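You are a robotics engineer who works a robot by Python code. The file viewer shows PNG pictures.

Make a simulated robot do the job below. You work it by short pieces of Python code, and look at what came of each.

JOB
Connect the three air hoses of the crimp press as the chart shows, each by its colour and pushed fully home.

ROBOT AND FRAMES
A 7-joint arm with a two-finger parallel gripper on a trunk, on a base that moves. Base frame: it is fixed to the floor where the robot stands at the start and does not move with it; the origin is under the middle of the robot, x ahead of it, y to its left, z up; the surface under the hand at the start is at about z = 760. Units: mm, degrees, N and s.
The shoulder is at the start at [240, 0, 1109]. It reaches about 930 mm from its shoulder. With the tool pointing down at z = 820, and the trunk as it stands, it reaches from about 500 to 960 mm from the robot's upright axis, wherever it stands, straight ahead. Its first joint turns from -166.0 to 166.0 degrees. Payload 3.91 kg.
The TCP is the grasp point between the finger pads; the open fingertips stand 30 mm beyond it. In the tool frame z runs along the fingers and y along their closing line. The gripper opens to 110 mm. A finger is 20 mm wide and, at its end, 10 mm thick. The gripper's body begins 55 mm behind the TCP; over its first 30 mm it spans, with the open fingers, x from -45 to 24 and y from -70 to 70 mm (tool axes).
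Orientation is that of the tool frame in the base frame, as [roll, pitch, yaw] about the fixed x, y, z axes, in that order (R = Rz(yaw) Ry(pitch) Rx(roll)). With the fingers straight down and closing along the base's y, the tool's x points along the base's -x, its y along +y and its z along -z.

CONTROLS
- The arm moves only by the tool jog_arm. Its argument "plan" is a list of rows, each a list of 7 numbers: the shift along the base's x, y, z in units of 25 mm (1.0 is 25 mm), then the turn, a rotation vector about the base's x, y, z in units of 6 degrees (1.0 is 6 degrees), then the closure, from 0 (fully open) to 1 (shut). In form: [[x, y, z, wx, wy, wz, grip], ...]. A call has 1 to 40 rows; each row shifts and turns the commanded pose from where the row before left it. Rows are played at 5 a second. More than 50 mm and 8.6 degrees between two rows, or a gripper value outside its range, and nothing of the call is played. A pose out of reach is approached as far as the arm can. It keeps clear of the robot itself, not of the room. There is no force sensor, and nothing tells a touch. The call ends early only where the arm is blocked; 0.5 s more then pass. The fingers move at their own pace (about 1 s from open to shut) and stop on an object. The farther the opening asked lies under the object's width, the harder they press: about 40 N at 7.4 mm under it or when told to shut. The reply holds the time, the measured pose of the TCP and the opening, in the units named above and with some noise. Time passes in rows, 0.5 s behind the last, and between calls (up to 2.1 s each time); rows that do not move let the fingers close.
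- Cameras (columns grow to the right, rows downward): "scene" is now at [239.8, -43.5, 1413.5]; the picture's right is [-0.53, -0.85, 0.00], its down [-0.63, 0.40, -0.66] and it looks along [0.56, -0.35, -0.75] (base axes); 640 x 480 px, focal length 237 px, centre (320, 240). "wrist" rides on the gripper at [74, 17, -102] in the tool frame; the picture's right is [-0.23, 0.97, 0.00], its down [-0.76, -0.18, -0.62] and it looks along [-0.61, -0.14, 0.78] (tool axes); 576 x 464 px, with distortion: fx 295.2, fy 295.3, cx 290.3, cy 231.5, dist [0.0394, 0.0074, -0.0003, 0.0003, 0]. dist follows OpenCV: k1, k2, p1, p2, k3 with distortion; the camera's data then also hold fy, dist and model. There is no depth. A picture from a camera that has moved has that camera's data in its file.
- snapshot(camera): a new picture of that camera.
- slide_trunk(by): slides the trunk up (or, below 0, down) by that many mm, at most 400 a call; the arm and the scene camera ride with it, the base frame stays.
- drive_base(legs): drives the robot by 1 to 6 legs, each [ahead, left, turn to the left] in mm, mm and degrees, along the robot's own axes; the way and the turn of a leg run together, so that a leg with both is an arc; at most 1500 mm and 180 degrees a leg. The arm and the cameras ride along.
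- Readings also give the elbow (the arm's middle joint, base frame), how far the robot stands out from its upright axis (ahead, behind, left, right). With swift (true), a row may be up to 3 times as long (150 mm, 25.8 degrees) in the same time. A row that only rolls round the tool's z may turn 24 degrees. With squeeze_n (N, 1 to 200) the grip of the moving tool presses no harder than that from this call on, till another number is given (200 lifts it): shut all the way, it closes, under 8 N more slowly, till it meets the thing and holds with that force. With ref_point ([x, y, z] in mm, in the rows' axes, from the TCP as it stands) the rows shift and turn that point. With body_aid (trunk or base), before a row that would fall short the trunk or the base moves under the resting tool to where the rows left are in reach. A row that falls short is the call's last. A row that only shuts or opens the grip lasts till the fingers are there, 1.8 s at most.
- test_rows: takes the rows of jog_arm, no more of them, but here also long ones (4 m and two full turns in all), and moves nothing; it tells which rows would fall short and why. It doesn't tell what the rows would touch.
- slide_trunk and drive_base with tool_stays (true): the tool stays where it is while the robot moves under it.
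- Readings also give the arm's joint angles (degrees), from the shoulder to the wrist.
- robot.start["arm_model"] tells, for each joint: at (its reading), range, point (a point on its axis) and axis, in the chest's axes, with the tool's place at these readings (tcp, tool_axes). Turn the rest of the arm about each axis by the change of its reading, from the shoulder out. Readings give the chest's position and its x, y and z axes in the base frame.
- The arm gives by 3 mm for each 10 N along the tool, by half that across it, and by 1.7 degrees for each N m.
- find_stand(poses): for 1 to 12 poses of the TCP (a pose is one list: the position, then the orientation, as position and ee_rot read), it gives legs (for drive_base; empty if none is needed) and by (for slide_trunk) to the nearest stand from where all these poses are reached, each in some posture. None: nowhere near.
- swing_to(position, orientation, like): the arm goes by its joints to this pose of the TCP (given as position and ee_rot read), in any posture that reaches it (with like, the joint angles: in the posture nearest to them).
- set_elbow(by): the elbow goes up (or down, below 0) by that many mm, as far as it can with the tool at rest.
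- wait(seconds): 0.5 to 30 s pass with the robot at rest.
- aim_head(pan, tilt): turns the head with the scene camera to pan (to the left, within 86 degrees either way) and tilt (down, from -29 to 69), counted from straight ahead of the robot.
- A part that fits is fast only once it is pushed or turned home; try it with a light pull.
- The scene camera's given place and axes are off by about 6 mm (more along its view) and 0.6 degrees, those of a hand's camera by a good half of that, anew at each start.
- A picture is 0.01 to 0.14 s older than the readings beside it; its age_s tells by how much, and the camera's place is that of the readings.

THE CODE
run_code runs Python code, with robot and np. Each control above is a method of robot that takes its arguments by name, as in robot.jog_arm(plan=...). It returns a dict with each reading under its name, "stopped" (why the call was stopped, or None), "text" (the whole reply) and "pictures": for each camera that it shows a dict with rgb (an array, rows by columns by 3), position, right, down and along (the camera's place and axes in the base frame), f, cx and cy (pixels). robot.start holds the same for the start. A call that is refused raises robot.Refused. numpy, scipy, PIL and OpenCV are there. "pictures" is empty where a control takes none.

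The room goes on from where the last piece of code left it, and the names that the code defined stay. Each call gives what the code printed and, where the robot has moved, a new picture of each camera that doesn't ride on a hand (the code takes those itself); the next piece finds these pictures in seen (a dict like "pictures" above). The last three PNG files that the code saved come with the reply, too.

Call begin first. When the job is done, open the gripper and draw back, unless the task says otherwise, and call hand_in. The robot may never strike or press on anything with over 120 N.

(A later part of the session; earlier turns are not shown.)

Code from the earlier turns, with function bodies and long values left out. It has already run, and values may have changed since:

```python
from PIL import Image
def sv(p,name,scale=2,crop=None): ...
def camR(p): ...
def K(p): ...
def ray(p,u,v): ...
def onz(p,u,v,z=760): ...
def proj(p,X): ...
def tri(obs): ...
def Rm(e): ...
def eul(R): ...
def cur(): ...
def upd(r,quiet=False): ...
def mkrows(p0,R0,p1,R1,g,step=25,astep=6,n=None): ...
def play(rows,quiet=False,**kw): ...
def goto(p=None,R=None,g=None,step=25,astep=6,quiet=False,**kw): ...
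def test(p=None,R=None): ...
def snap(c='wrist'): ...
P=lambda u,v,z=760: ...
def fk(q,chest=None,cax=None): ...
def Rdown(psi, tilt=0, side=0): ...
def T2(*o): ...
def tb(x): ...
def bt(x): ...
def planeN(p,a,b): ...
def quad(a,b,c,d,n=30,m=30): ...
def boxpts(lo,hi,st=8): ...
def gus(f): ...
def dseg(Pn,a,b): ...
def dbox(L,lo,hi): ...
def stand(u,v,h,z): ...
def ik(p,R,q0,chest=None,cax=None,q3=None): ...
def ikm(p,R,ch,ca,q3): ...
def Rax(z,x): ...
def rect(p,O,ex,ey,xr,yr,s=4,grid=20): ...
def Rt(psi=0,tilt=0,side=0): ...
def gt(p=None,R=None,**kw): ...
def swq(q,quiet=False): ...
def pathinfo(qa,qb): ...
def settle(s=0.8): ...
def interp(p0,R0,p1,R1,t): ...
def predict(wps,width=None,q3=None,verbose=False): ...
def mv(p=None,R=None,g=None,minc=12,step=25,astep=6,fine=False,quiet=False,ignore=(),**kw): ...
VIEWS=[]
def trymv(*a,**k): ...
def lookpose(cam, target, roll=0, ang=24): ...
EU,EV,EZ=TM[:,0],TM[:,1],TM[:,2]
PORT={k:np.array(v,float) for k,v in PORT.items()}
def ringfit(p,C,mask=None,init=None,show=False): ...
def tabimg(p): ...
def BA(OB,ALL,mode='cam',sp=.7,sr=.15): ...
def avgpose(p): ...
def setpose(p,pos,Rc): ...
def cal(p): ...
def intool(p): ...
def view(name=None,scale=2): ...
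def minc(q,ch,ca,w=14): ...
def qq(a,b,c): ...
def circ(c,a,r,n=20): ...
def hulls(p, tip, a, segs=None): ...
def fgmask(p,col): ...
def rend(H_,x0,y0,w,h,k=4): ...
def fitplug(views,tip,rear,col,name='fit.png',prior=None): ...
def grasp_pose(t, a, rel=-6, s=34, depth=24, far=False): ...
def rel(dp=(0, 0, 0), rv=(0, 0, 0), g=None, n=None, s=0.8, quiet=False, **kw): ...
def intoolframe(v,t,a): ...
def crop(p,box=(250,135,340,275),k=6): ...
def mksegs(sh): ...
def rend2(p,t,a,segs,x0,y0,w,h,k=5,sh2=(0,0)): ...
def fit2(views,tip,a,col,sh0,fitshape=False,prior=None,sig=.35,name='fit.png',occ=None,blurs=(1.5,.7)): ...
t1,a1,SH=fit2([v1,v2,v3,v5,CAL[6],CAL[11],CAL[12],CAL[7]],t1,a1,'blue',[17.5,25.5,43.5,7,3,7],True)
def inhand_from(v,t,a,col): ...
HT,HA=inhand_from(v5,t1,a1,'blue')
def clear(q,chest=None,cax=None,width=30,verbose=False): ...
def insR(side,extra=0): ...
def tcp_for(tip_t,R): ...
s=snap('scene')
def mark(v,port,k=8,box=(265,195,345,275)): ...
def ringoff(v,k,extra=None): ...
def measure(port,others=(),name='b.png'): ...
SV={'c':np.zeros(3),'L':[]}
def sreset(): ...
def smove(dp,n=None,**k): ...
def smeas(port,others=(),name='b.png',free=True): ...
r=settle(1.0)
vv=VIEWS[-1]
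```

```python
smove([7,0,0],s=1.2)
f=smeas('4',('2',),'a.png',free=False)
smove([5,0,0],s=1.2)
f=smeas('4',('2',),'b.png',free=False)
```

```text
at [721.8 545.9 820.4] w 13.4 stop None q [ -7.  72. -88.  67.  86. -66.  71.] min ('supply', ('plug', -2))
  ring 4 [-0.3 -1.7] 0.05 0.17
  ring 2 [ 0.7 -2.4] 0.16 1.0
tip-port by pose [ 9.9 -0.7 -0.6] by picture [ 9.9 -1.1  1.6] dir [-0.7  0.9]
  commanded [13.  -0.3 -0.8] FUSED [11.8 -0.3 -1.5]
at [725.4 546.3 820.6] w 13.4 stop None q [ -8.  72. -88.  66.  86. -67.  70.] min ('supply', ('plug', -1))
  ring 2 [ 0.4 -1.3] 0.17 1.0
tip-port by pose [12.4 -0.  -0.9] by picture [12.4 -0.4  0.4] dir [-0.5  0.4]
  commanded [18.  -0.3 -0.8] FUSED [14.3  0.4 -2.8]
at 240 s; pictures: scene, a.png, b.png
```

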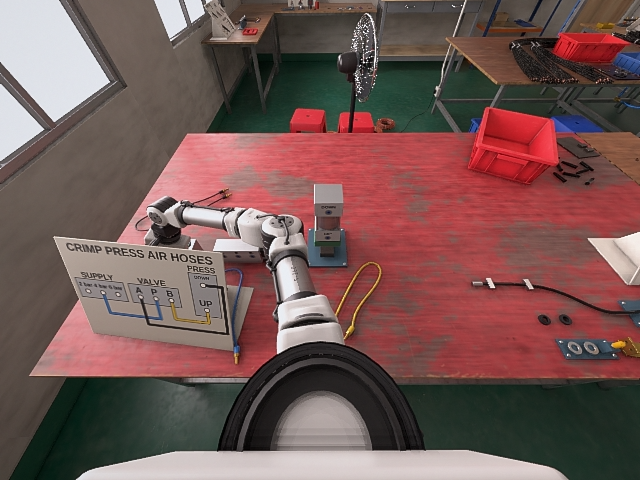

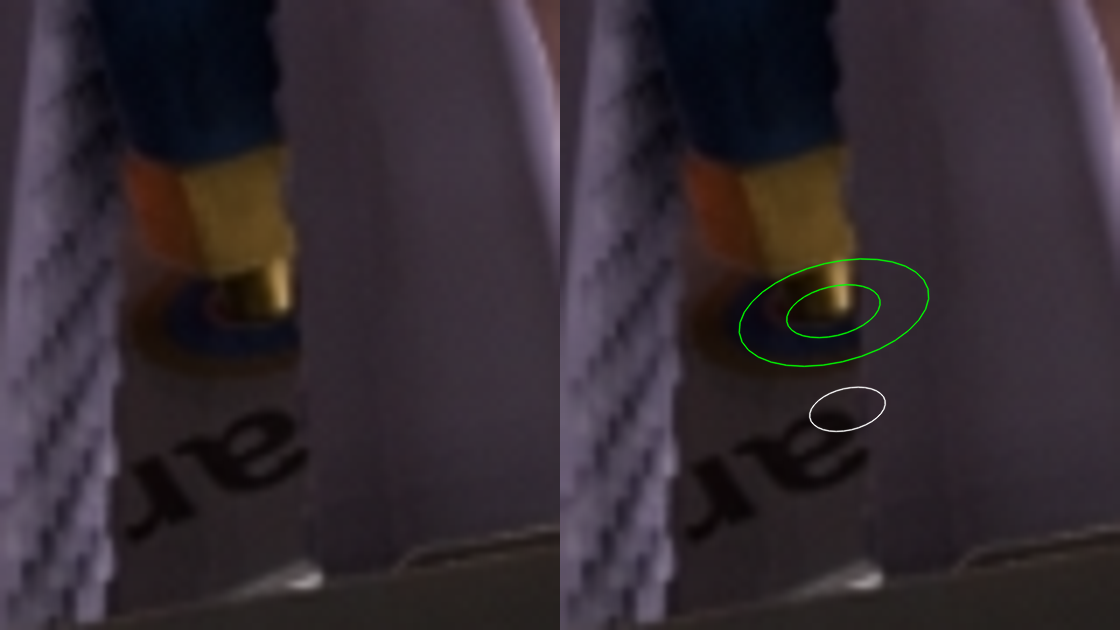

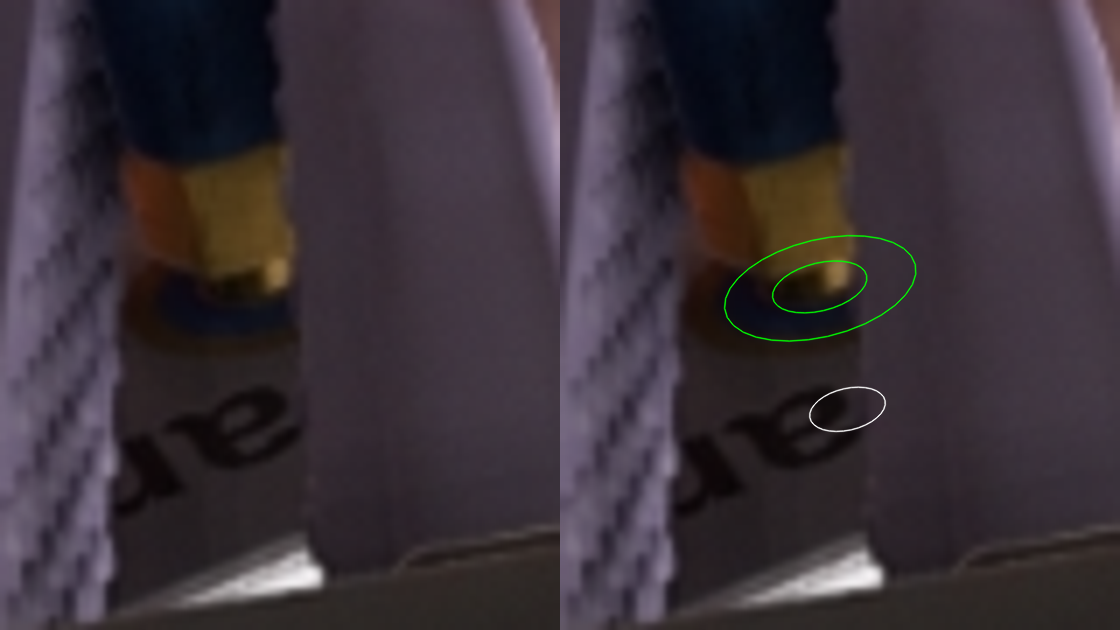

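```python
smove([2.5,0,0],s=1.2)
f=smeas('4',('2',),'a.png',free=False)
smove([2.5,0,0],s=1.2)
f=smeas('4',('2',),'b.png',free=False)
```

```text
at [727.9 546.3 821.2] w 13.4 stop None q [ -8.  72. -88.  65.  86. -67.  70.] min ('supply', ('plug', -1))
  ring 2 [-0.2 -0.2] 0.17 1.0
tip-port by pose [15.7 -0.1 -0.2] by picture [15.7  0.1  0. ] dir [-0.4  0.4]
  commanded [20.5 -0.3 -0.8] FUSED [17.1  0.8 -2.4]
at [729.3 546.1 821. ] w 13.4 stop None q [ -8.  72. -87.  65.  87. -67.  69.] min ('supply', ('plug', -1))
  ring 2 [ 0.1 -1.7] 0.18 1.0
tip-port by pose [16.5 -0.5 -0.5] by picture [16.5 -0.6  1.2] dir [-0.2  0.3]
  commanded [23.  -0.3 -0.8] FUSED [18.8  0.5 -2.9]
at 243 s; pictures: scene, a.png, b.png
```

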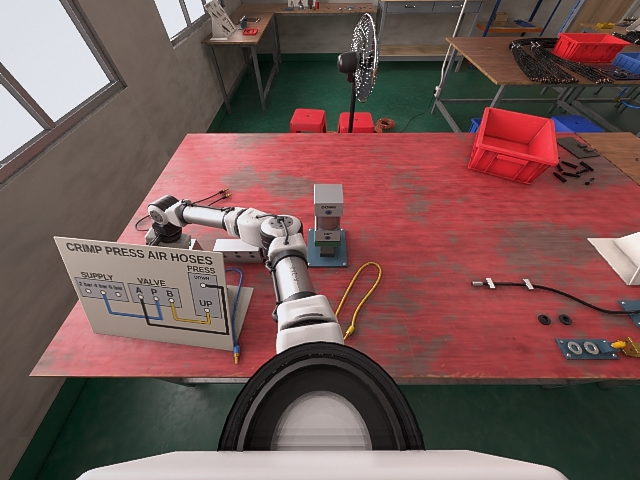

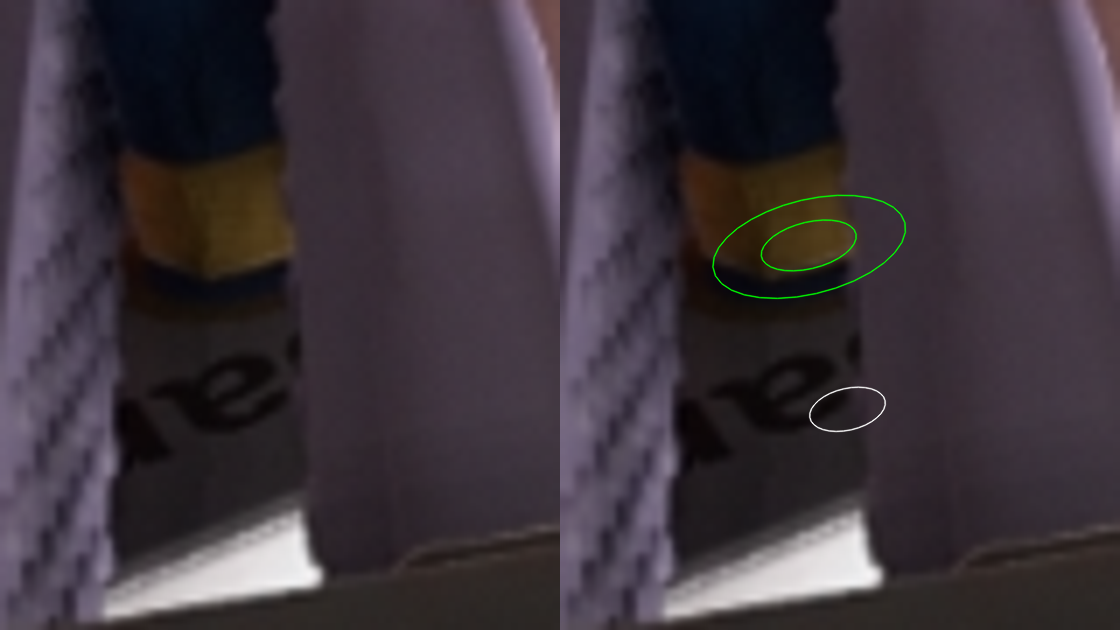

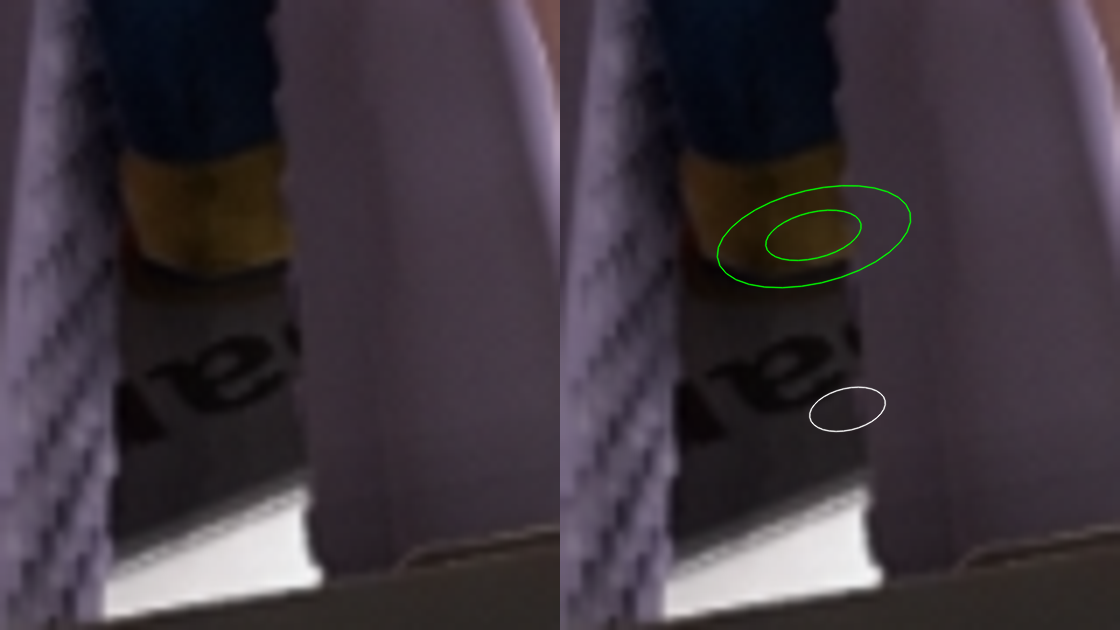

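```python
def depth(port,other):
    v=view();T,R=v['T'];e=tb(T+R@HT)-PORT[port]
    o=None
    for du in (0,):
        o=ringoff(v,other)
    d=tb(bt(PORT[port])-v['position'])
    z=e[2]-o[0][2] if o else np.nan
    # depth assuming that the pin is on the hole's axis
    print('cmd %.1f pose %s  depth by picture %.2f'%((np.mean(SV['L'],0)+SV['c'])[0],e,e[0]+z*d[0]/-d[2]))
    return v
C=[]
C.append(depth('4','2'))
smove([2.5,0,0],s=1.2,quiet=True);C.append(depth('4','2'))
smove([-7.5,0,0],s=1.2,quiet=True);C.append(depth('4','2'))
smove([-3,0,0],s=1.2,quiet=True);C.append(depth('4','2'))
Image.fromarray(np.hstack([crop(v,(272,160,327,275),7) for v in C])).save('a.png')
```

```text
cmd 23.0 pose [16.5 -0.5 -0.5]  depth by picture 17.15
cmd 25.5 pose [16.4  0.1 -0. ]  depth by picture 17.11
cmd 18.0 pose [17.  -0.8 -0.1]  depth by picture 17.27
cmd 15.0 pose [16.3 -0.1 -0.2]  depth by picture 17.17
at 249 s; pictures: scene, a.png
```

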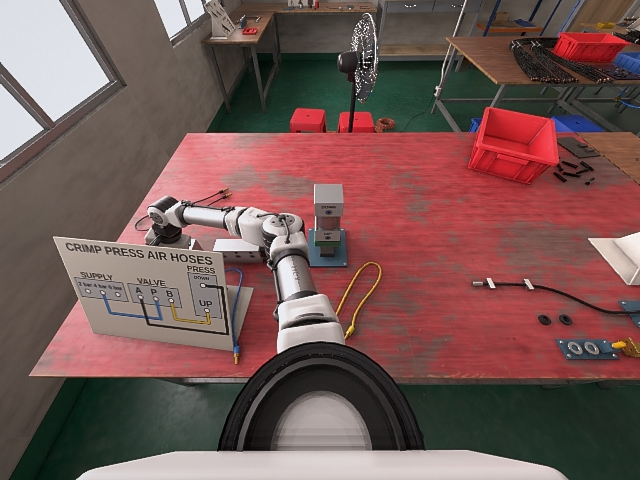

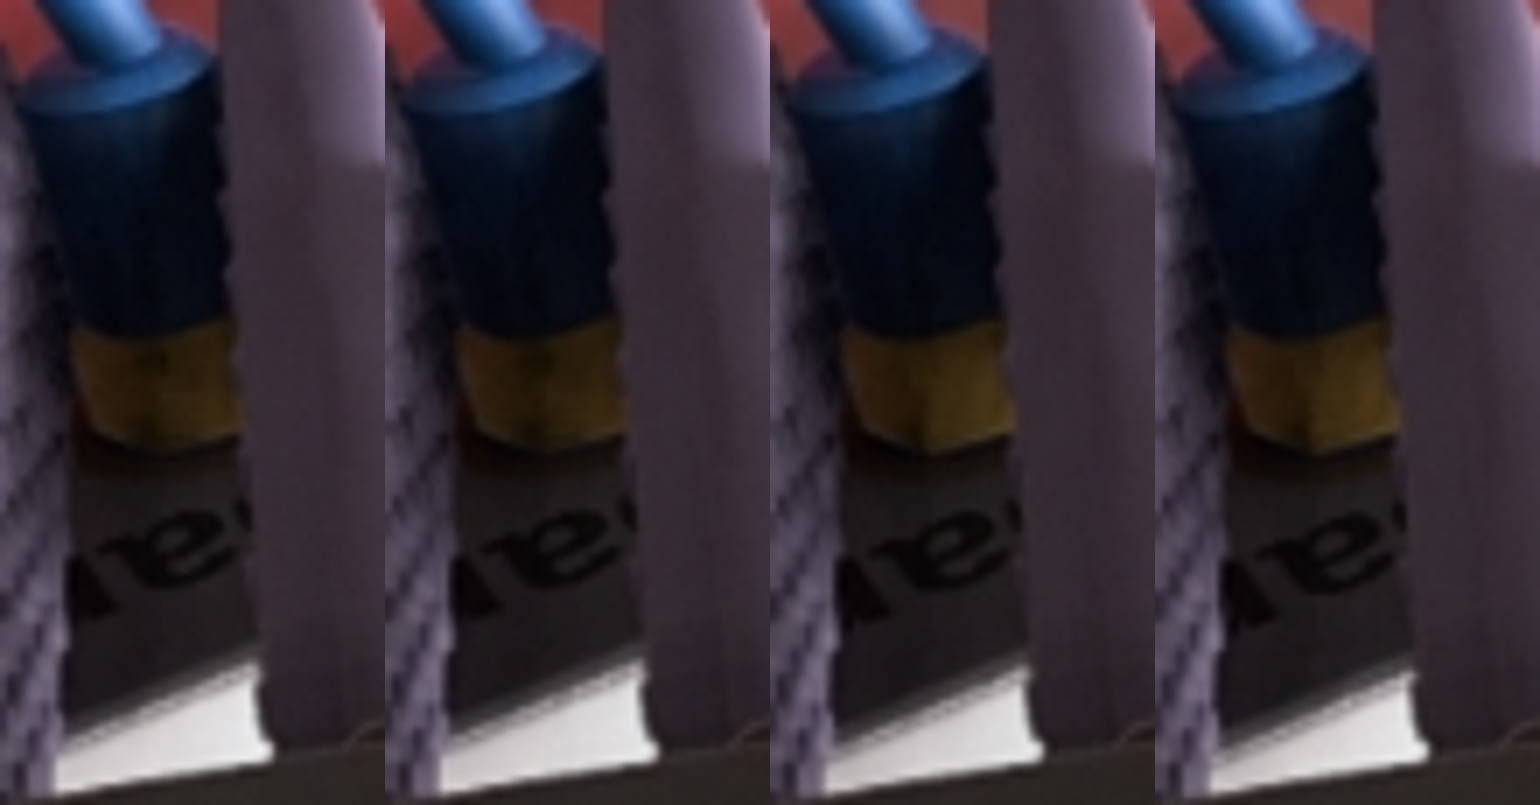

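```python
smove([-1,0,0],s=1.0,quiet=True);C=[depth('4','2')]
smove([2,0,0],s=.6,quiet=True)
rel(g=.80,n=2);HELD=False
smove([-2.5,0,0],s=.8,quiet=True);C.append(depth('4','2'))
rel(g=1.,n=3);C.append(depth('4','2'))
smove([8,0,0],s=1.2,quiet=True);C.append(depth('4','2'))
smove([-8,0,0],s=.8,quiet=True)
rel(g=.78,n=2);C.append(depth('4','2'))
Image.fromarray(np.hstack([crop(v,(272,160,332,275),6) for v in C])).save('a.png')
```

```text
cmd 14.0 pose [16.4 -0.1 -0.1]  depth by picture 17.15
at [727.2 547.8 821. ] w 22.5 stop None q [ -8.  72. -88.  66.  86. -66.  70.] min ('supply', ('plug', -2))
cmd 13.5 pose [14.7  0.4 -1.1]  depth by picture 13.32
at [727.2 546.3 819.8] w 12.3 stop None q [ -7.  72. -89.  67.  86. -66.  70.] min ('supply', ('fing', 3))
cmd 13.5 pose [14.7 -0.  -1.2]  depth by picture 13.12
cmd 21.5 pose [14.7  0.2 -1.1]  depth by picture 13.32
at [725.3 547.8 820.3] w 24.5 stop None q [ -7.  72. -88.  67.  86. -66.  71.] min ('supply', ('fing', 2))
cmd 13.5 pose [13.3  1.1 -0.1]  depth by picture 13.92
at 263 s; pictures: scene, a.png
```

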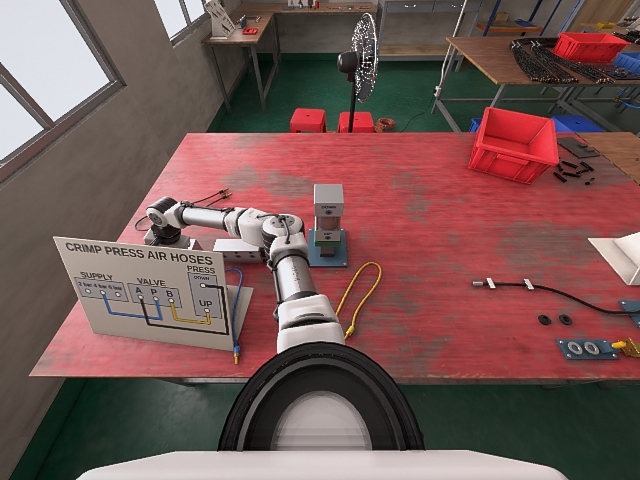

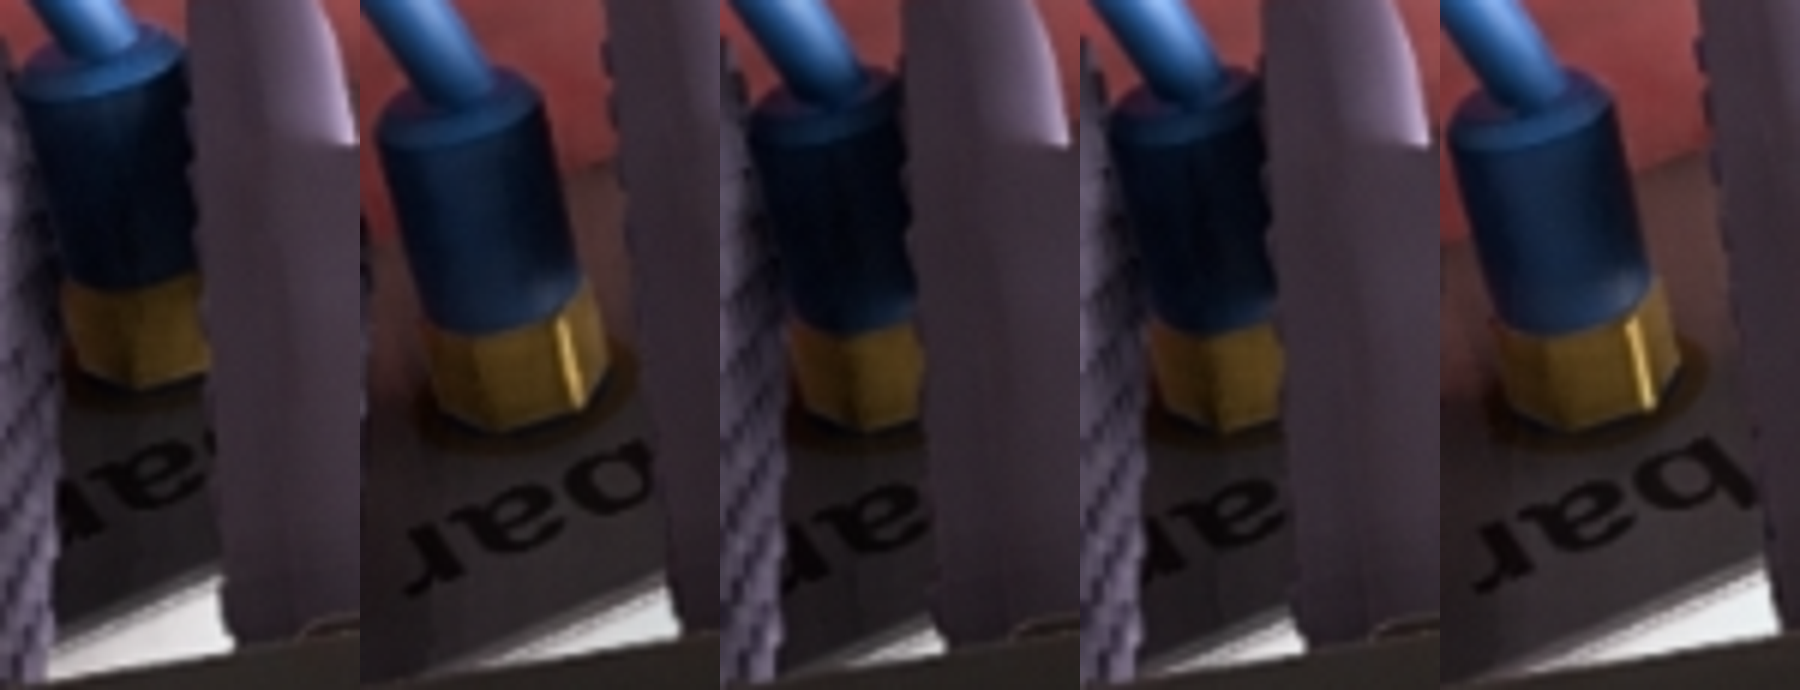

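```python
rel([-5,0,0])
p,R=cur();mv(tb(p-R[:,2]*30),None,minc=3,step=12)
mv([728,520,885],Rt(0,-10,22),minc=3,step=12)
mv([790,540,900],Rt(0,-5,5),minc=8)
v=view('a.png');print(tb(v['position']))
def side(v,k,s=10):
    C=bt(PORT[k]);d=C-v['position'];ey=np.cross(EU,d);ey/=np.linalg.norm(ey);return rect(v,C,EU,ey,(-45,15),(-15,15),s,5)
Image.fromarray(side(v,'4',14)).save('b.png')
```

```text
at [721.5 548.1 820.3] w 24.5 stop None q [ -7.  72. -88.  68.  85. -66.  72.] min ('supply', ('fing', 7))
at [722.9 537.9 849.9] err [-1.9  0.8  1.9] rerr [0.  0.  0.1] w 24.5 q [ -5.  74. -88.  72.  86. -67.  73.] min ('supply', ('fing', 7))
at [728.5 517.7 882.5] err [ 0.5 -2.3 -2.5] rerr [ 0.2  0.  -0.1] w 24.5 q [ -2.  75. -85.  73.  90. -72.  71.] min ('supply', ('fing', 16))
at [789.4 540.1 900. ] err [-0.6  0.1 -0. ] rerr [-0.1  0.1 -0. ] w 24.5 q [-22.  83. -86.  39.  90. -86.  61.] min ('supply', ('fing', 36))
[ 728.6  546.2 1009.3]
at 270 s; pictures: scene, a.png, b.png
```

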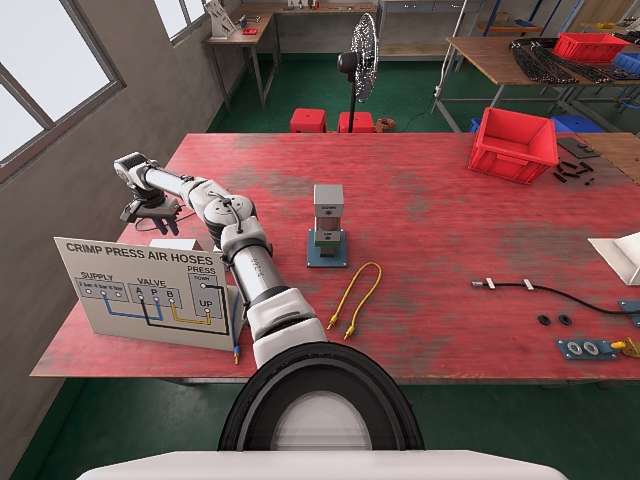

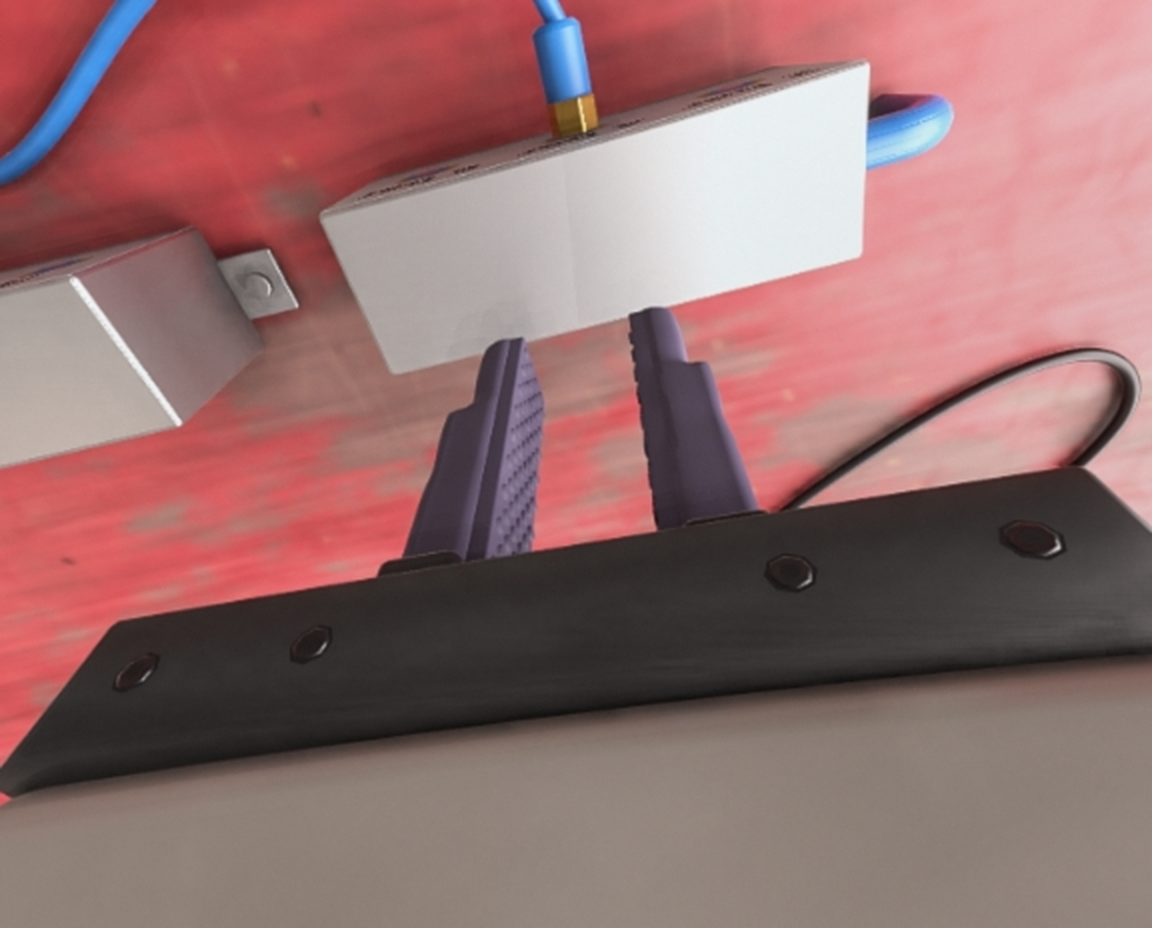

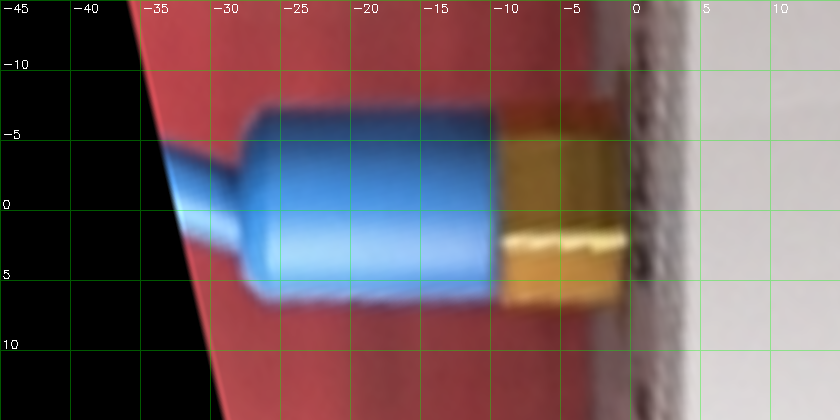

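```python
mv([755,440,920],Rt(0,-5,0))
mv([725,300,920],Rt(0,-2,0));view('a.png')
mv([660,180,920],Rt(30,0,0))
mv([590,160,900],Rt(120,0,0));v1=view('b.png')
s=snap('scene');sv(s,'s.png',5,crop=(170,220,400,390))
```

```text
at [757.2 442.2 922.5] err [2.2 2.2 2.5] rerr [ 0.2  0.3 -0.1] w 24.5 q [ -2.  85. -90.  72.  90. -90.  74.] min ('chart', ('cam', 37))
at [721.2 298.9 916.5] err [-3.8 -1.1 -3.5] rerr [-0.1 -0.3  0.3] w 24.5 q [ 23.  85. -92. 103.  87. -90.  80.] min ('chart', ('cam', 11))
Traceback (most recent call last):
  File "code57", line 4, in <module>
    mv([660,180,920],Rt(30,0,0))
    ~~^^^^^^^^^^^^^^^^^^^^^^^^^^
  File "code24", line 20, in mv
    if bad or e>3: raise RuntimeError(f'unsafe {worst} e={e:.1f} q={q.round()}')
                   ^^^^^^^^^^^^^^^^^^^^^^^^^^^^^^^^^^^^^^^^^^^^^^^^^^^^^^^^^^^^^
RuntimeError: unsafe {'chart': ('cam', 0), 'press': ('fore', 56), 'valve': ('fing', 60), 'supply': ('body', 192)} e=0.0 q=[ 45.  83. -92. 125.  83. -92.  51.]
at 275 s; pictures: scene, a.png
```

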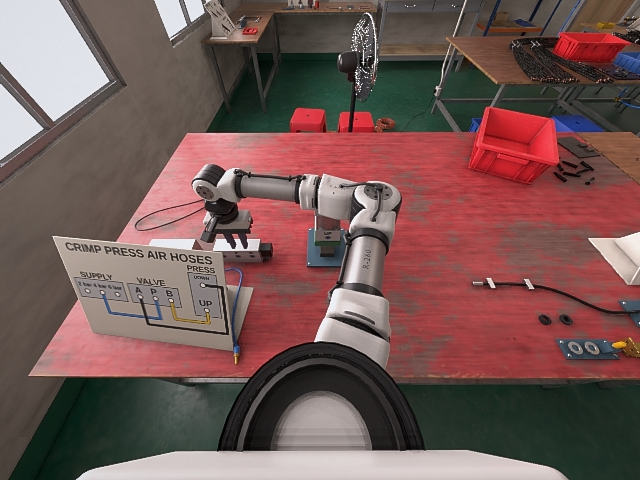

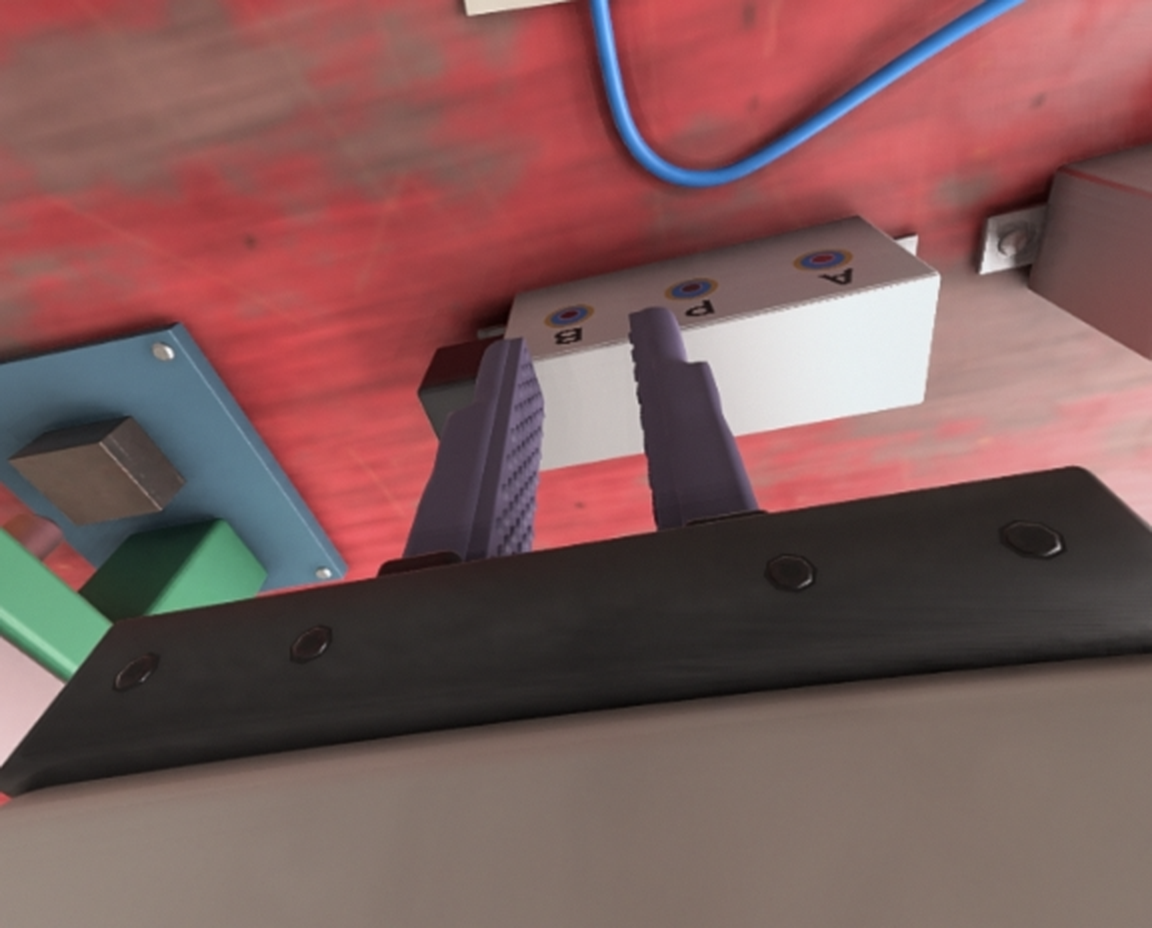

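```python
vh=VIEWS[-1]
print([tb(onz(vh,u/2,v/2,763)).round().tolist() for u,v in[(598,0),(620,120),(700,180),(850,110),(1020,0)]])
mv([728,215,925],Rt(10,-2,0))
mv([660,160,930],Rt(30,0,0))
mv([590,150,900],Rt(120,0,0));v1=view('b.png')
s=snap('scene');sv(s,'s.png',5,crop=(170,220,400,390))
```

```text
[[653.0, 319.0, 763.0], [688.0, 320.0, 763.0], [715.0, 347.0, 763.0], [705.0, 403.0, 763.0], [687.0, 455.0, 763.0]]
at [729.5 215.6 928.2] err [1.5 0.6 3.2] rerr [-0.   0.1 -0.2] w 24.5 q [ 35.  87. -92. 109.  89. -90.  65.] min ('chart', ('cam', 34))
at [662.4 157.8 929.9] err [ 2.4 -2.2 -0.1] rerr [-0.1 -0.3  0.2] w 24.5 q [ 48.  88. -92. 127.  87. -89.  49.] min ('press', ('body', 45))
at [588.6 150.6 898. ] err [-1.4  0.6 -2. ] rerr [ 0.  -0.1 -0.1] w 24.5 q [  52.   90. -100.  139.   82.  -84.  -32.] min ('chart', ('body', 64))
at 283 s; pictures: scene, b.png, s.png
```

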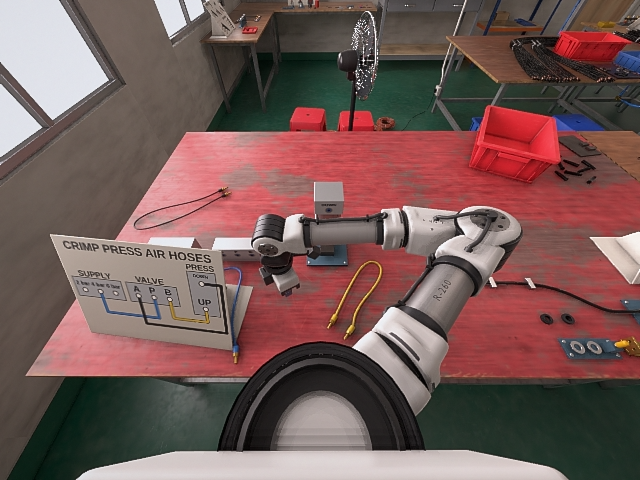

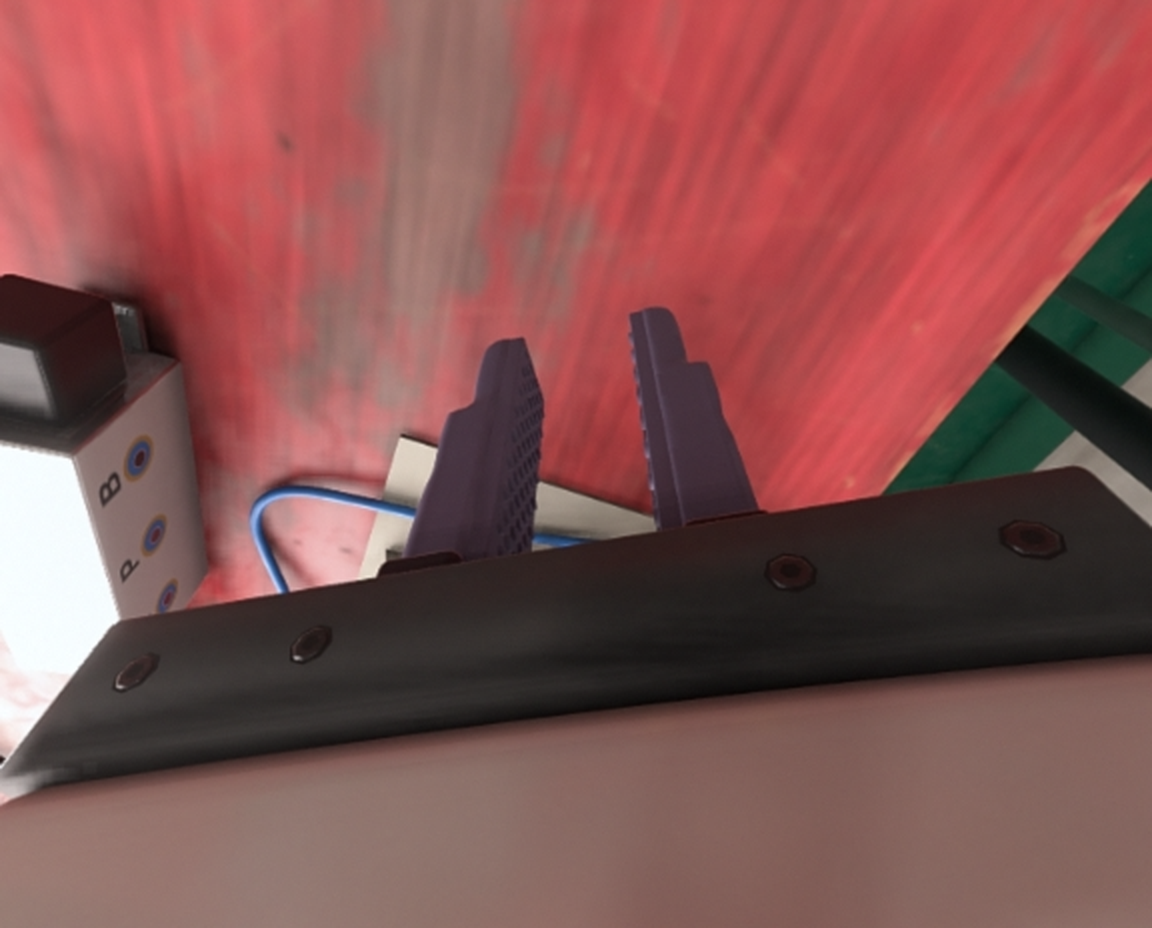

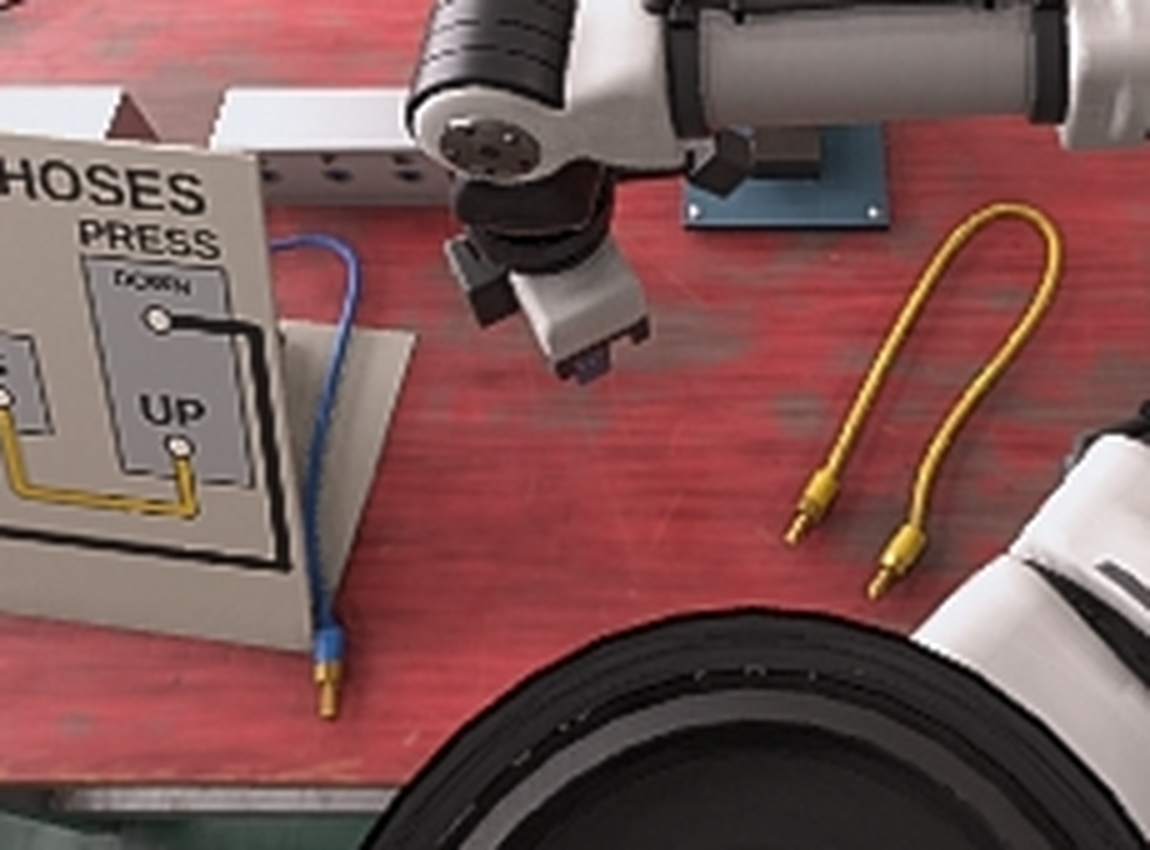

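```python
print([tb(onz(s,170+u/5,220+v/5,768)).round().tolist() for u,v in[(325,715),(330,628),(310,650),(790,543),(875,597)]])
mv([590,150,960],Rt(60,0,0))
r=upd(robot.drive_base(legs=[[-48,-130,0]]));print(tb(list(r['robot x, y, heading'][:2])+[0]),r['robot x, y, heading'],r['stands out'])
settle();print(tb(cur()[0]))
mv([480,190,900],Rt(70,0,0));v1=view('a.png')
mv([430,230,880],Rt(35,0,0));v2=view('b.png')
```

```text
[[426.0, 276.0, 768.0], [469.0, 283.0, 768.0], [457.0, 292.0, 768.0], [516.0, 32.0, 768.0], [487.0, -15.0, 768.0]]
at [589.5 152.4 959.3] err [-0.5  2.4 -0.7] rerr [ 0.2  0.5 -0.1] w 24.5 q [ 52.  92. -88. 139.  93. -89.  28.] min ('chart', ('body', 65))
t 288.4 pos [503.9, -205.0, 959.7] rot [179.5, -0.1, -144.1] w 24.5 stop None
   q [52.3, 92.1, -88.5, 139.3, 93.0, -89.2, 27.6] elbow [310.5, -513.6, 1166.7]
[  4.7 -79.2   0. ] [-28.0, -74.2, -23.4] [602.0, 340.0, 340.0, 340.0]
[543.6  18.5 959.7]
at [479.5 189.3 900.1] err [-0.5 -0.7  0.1] rerr [-0.1  0.3 -0.2] w 24.5 q [ 18.  87. -98. 131.  83. -87.  45.] min ('chart', ('body', 66))
at [429.5 231.  879.3] err [-0.5  1.  -0.7] rerr [-0.1 -0.3  0.2] w 24.5 q [  7.  81. -99. 130.  77. -89.  89.] min ('chart', ('body', 79))
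at 295 s; pictures: scene, a.png, b.png
```

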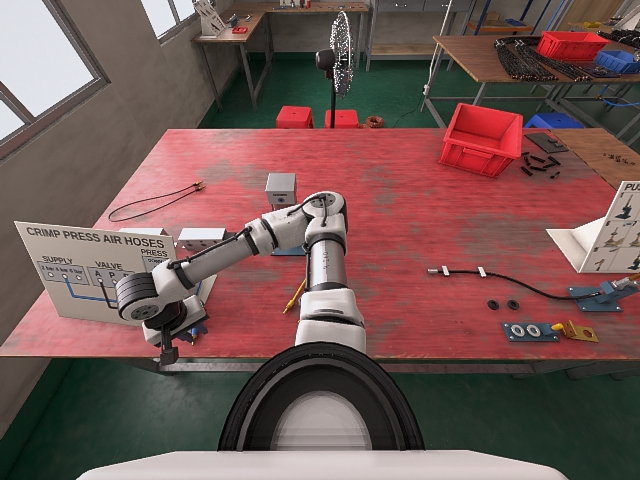

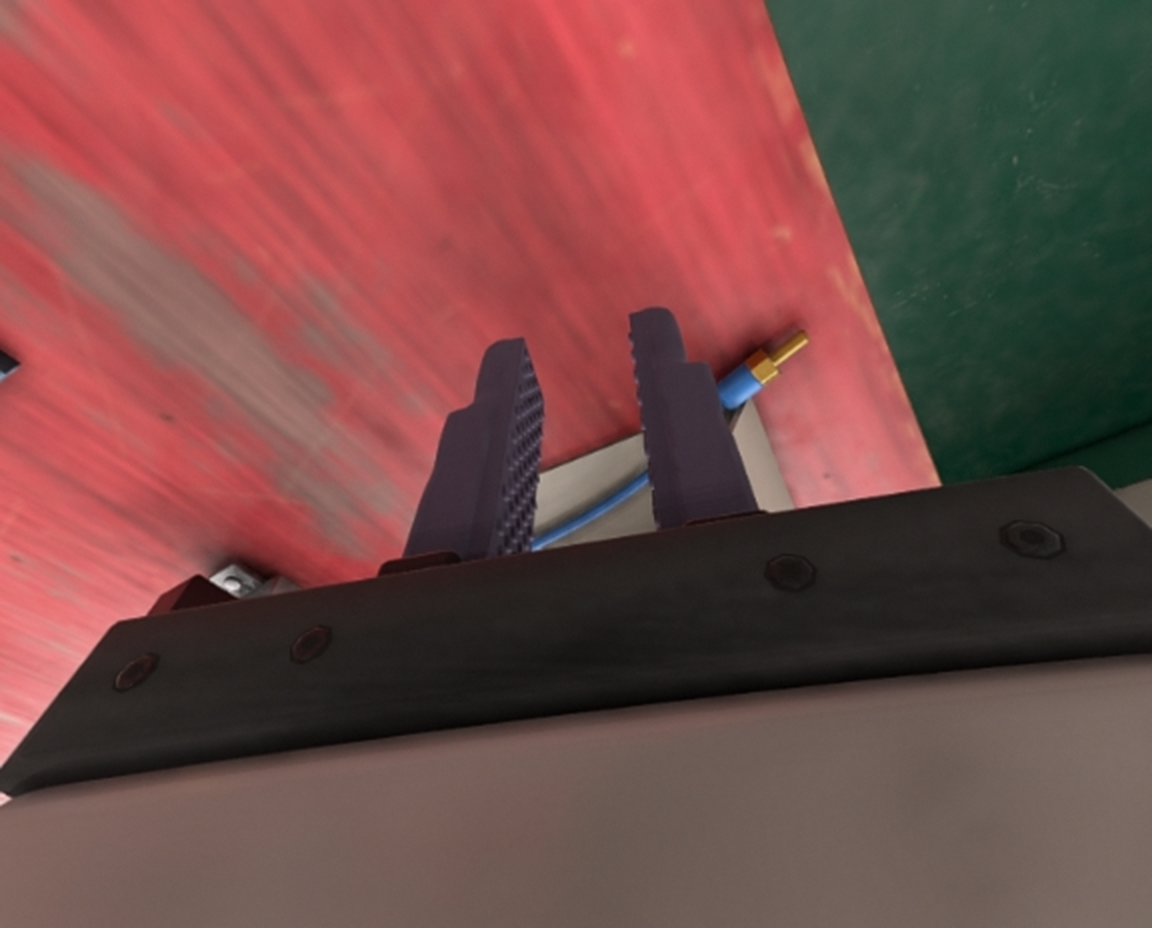

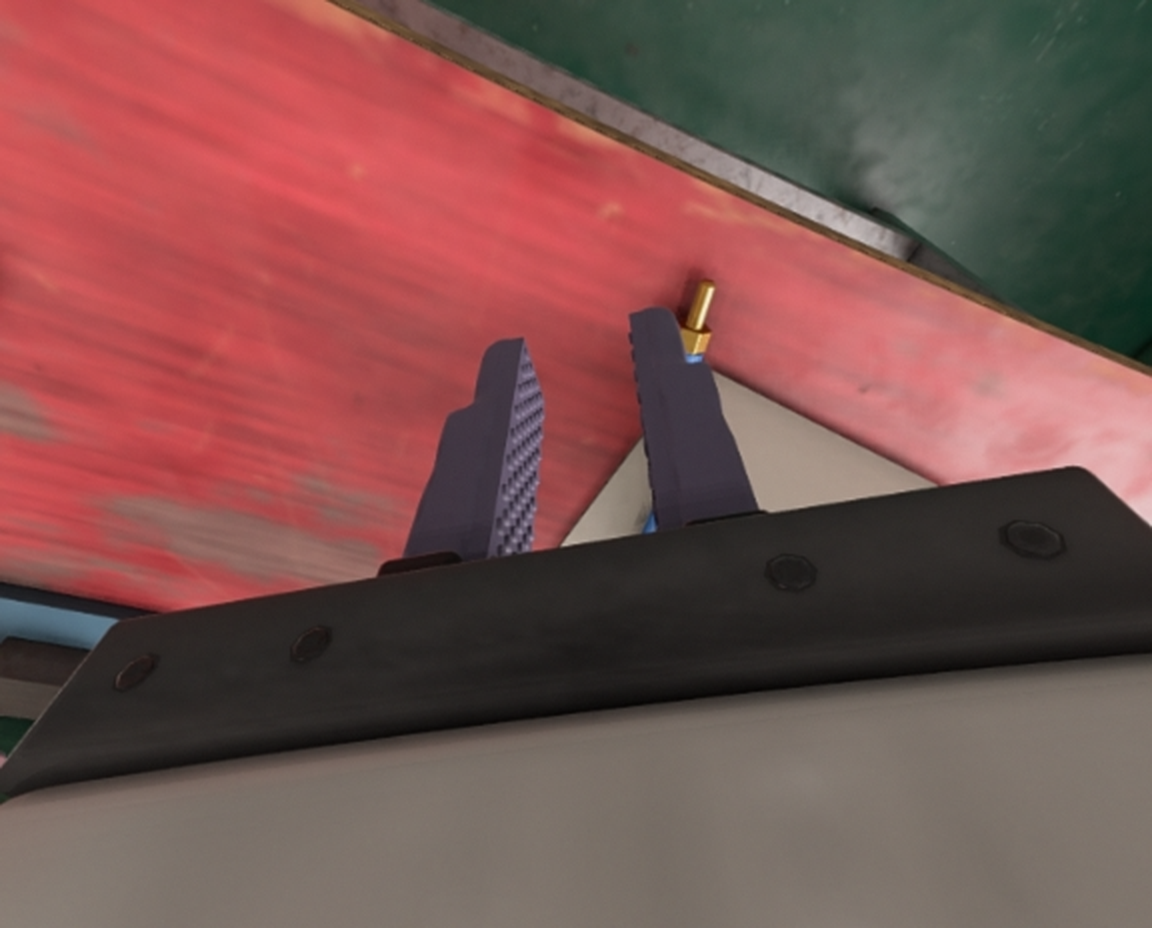

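```python
mv([420,240,880],Rt(30,10,0),g=.3);v2=view('a.png')
mv([440,245,850],Rt(95,8,0));v3=view('b.png')
tip0=T2((v1,805,335),(VIEWS[-3],707,283))[0];print(tb(tip0))
t2,a2,_=fit2([v2,v3],tip0,bt([.97,.2,-.05])/np.linalg.norm([.97,.2,-.05]),'blue',SH,blurs=(3,1.5,.7))
```

```text
at [419.9 241.  883.1] err [-0.1  1.   3.1] rerr [ 0.1 -0.   0.1] w 77.3 q [   5.   82. -101.  134.   67.  -90.  101.] min ('chart', ('fing', 78))
at [440.1 242.6 848. ] err [ 0.1 -2.4 -2. ] rerr [ 0.2 -0.3 -0.3] w 77.3 q [   9.   87. -108.  130.   72.  -71.   29.] min ('chart', ('fing', 24))
[423.3 277.4 769.9]
tip [424.  278.7 765.8] grip pt [457.7 285.9 768.1] heading -168.0 pitch -3.8 shape [17.94, 26.34, 44.81, 7.07, 3.63, 7.25] shifts [-0.4 -0.2  0.3 -0. ]
at 300 s; pictures: scene, a.png, b.png, fit.png
```

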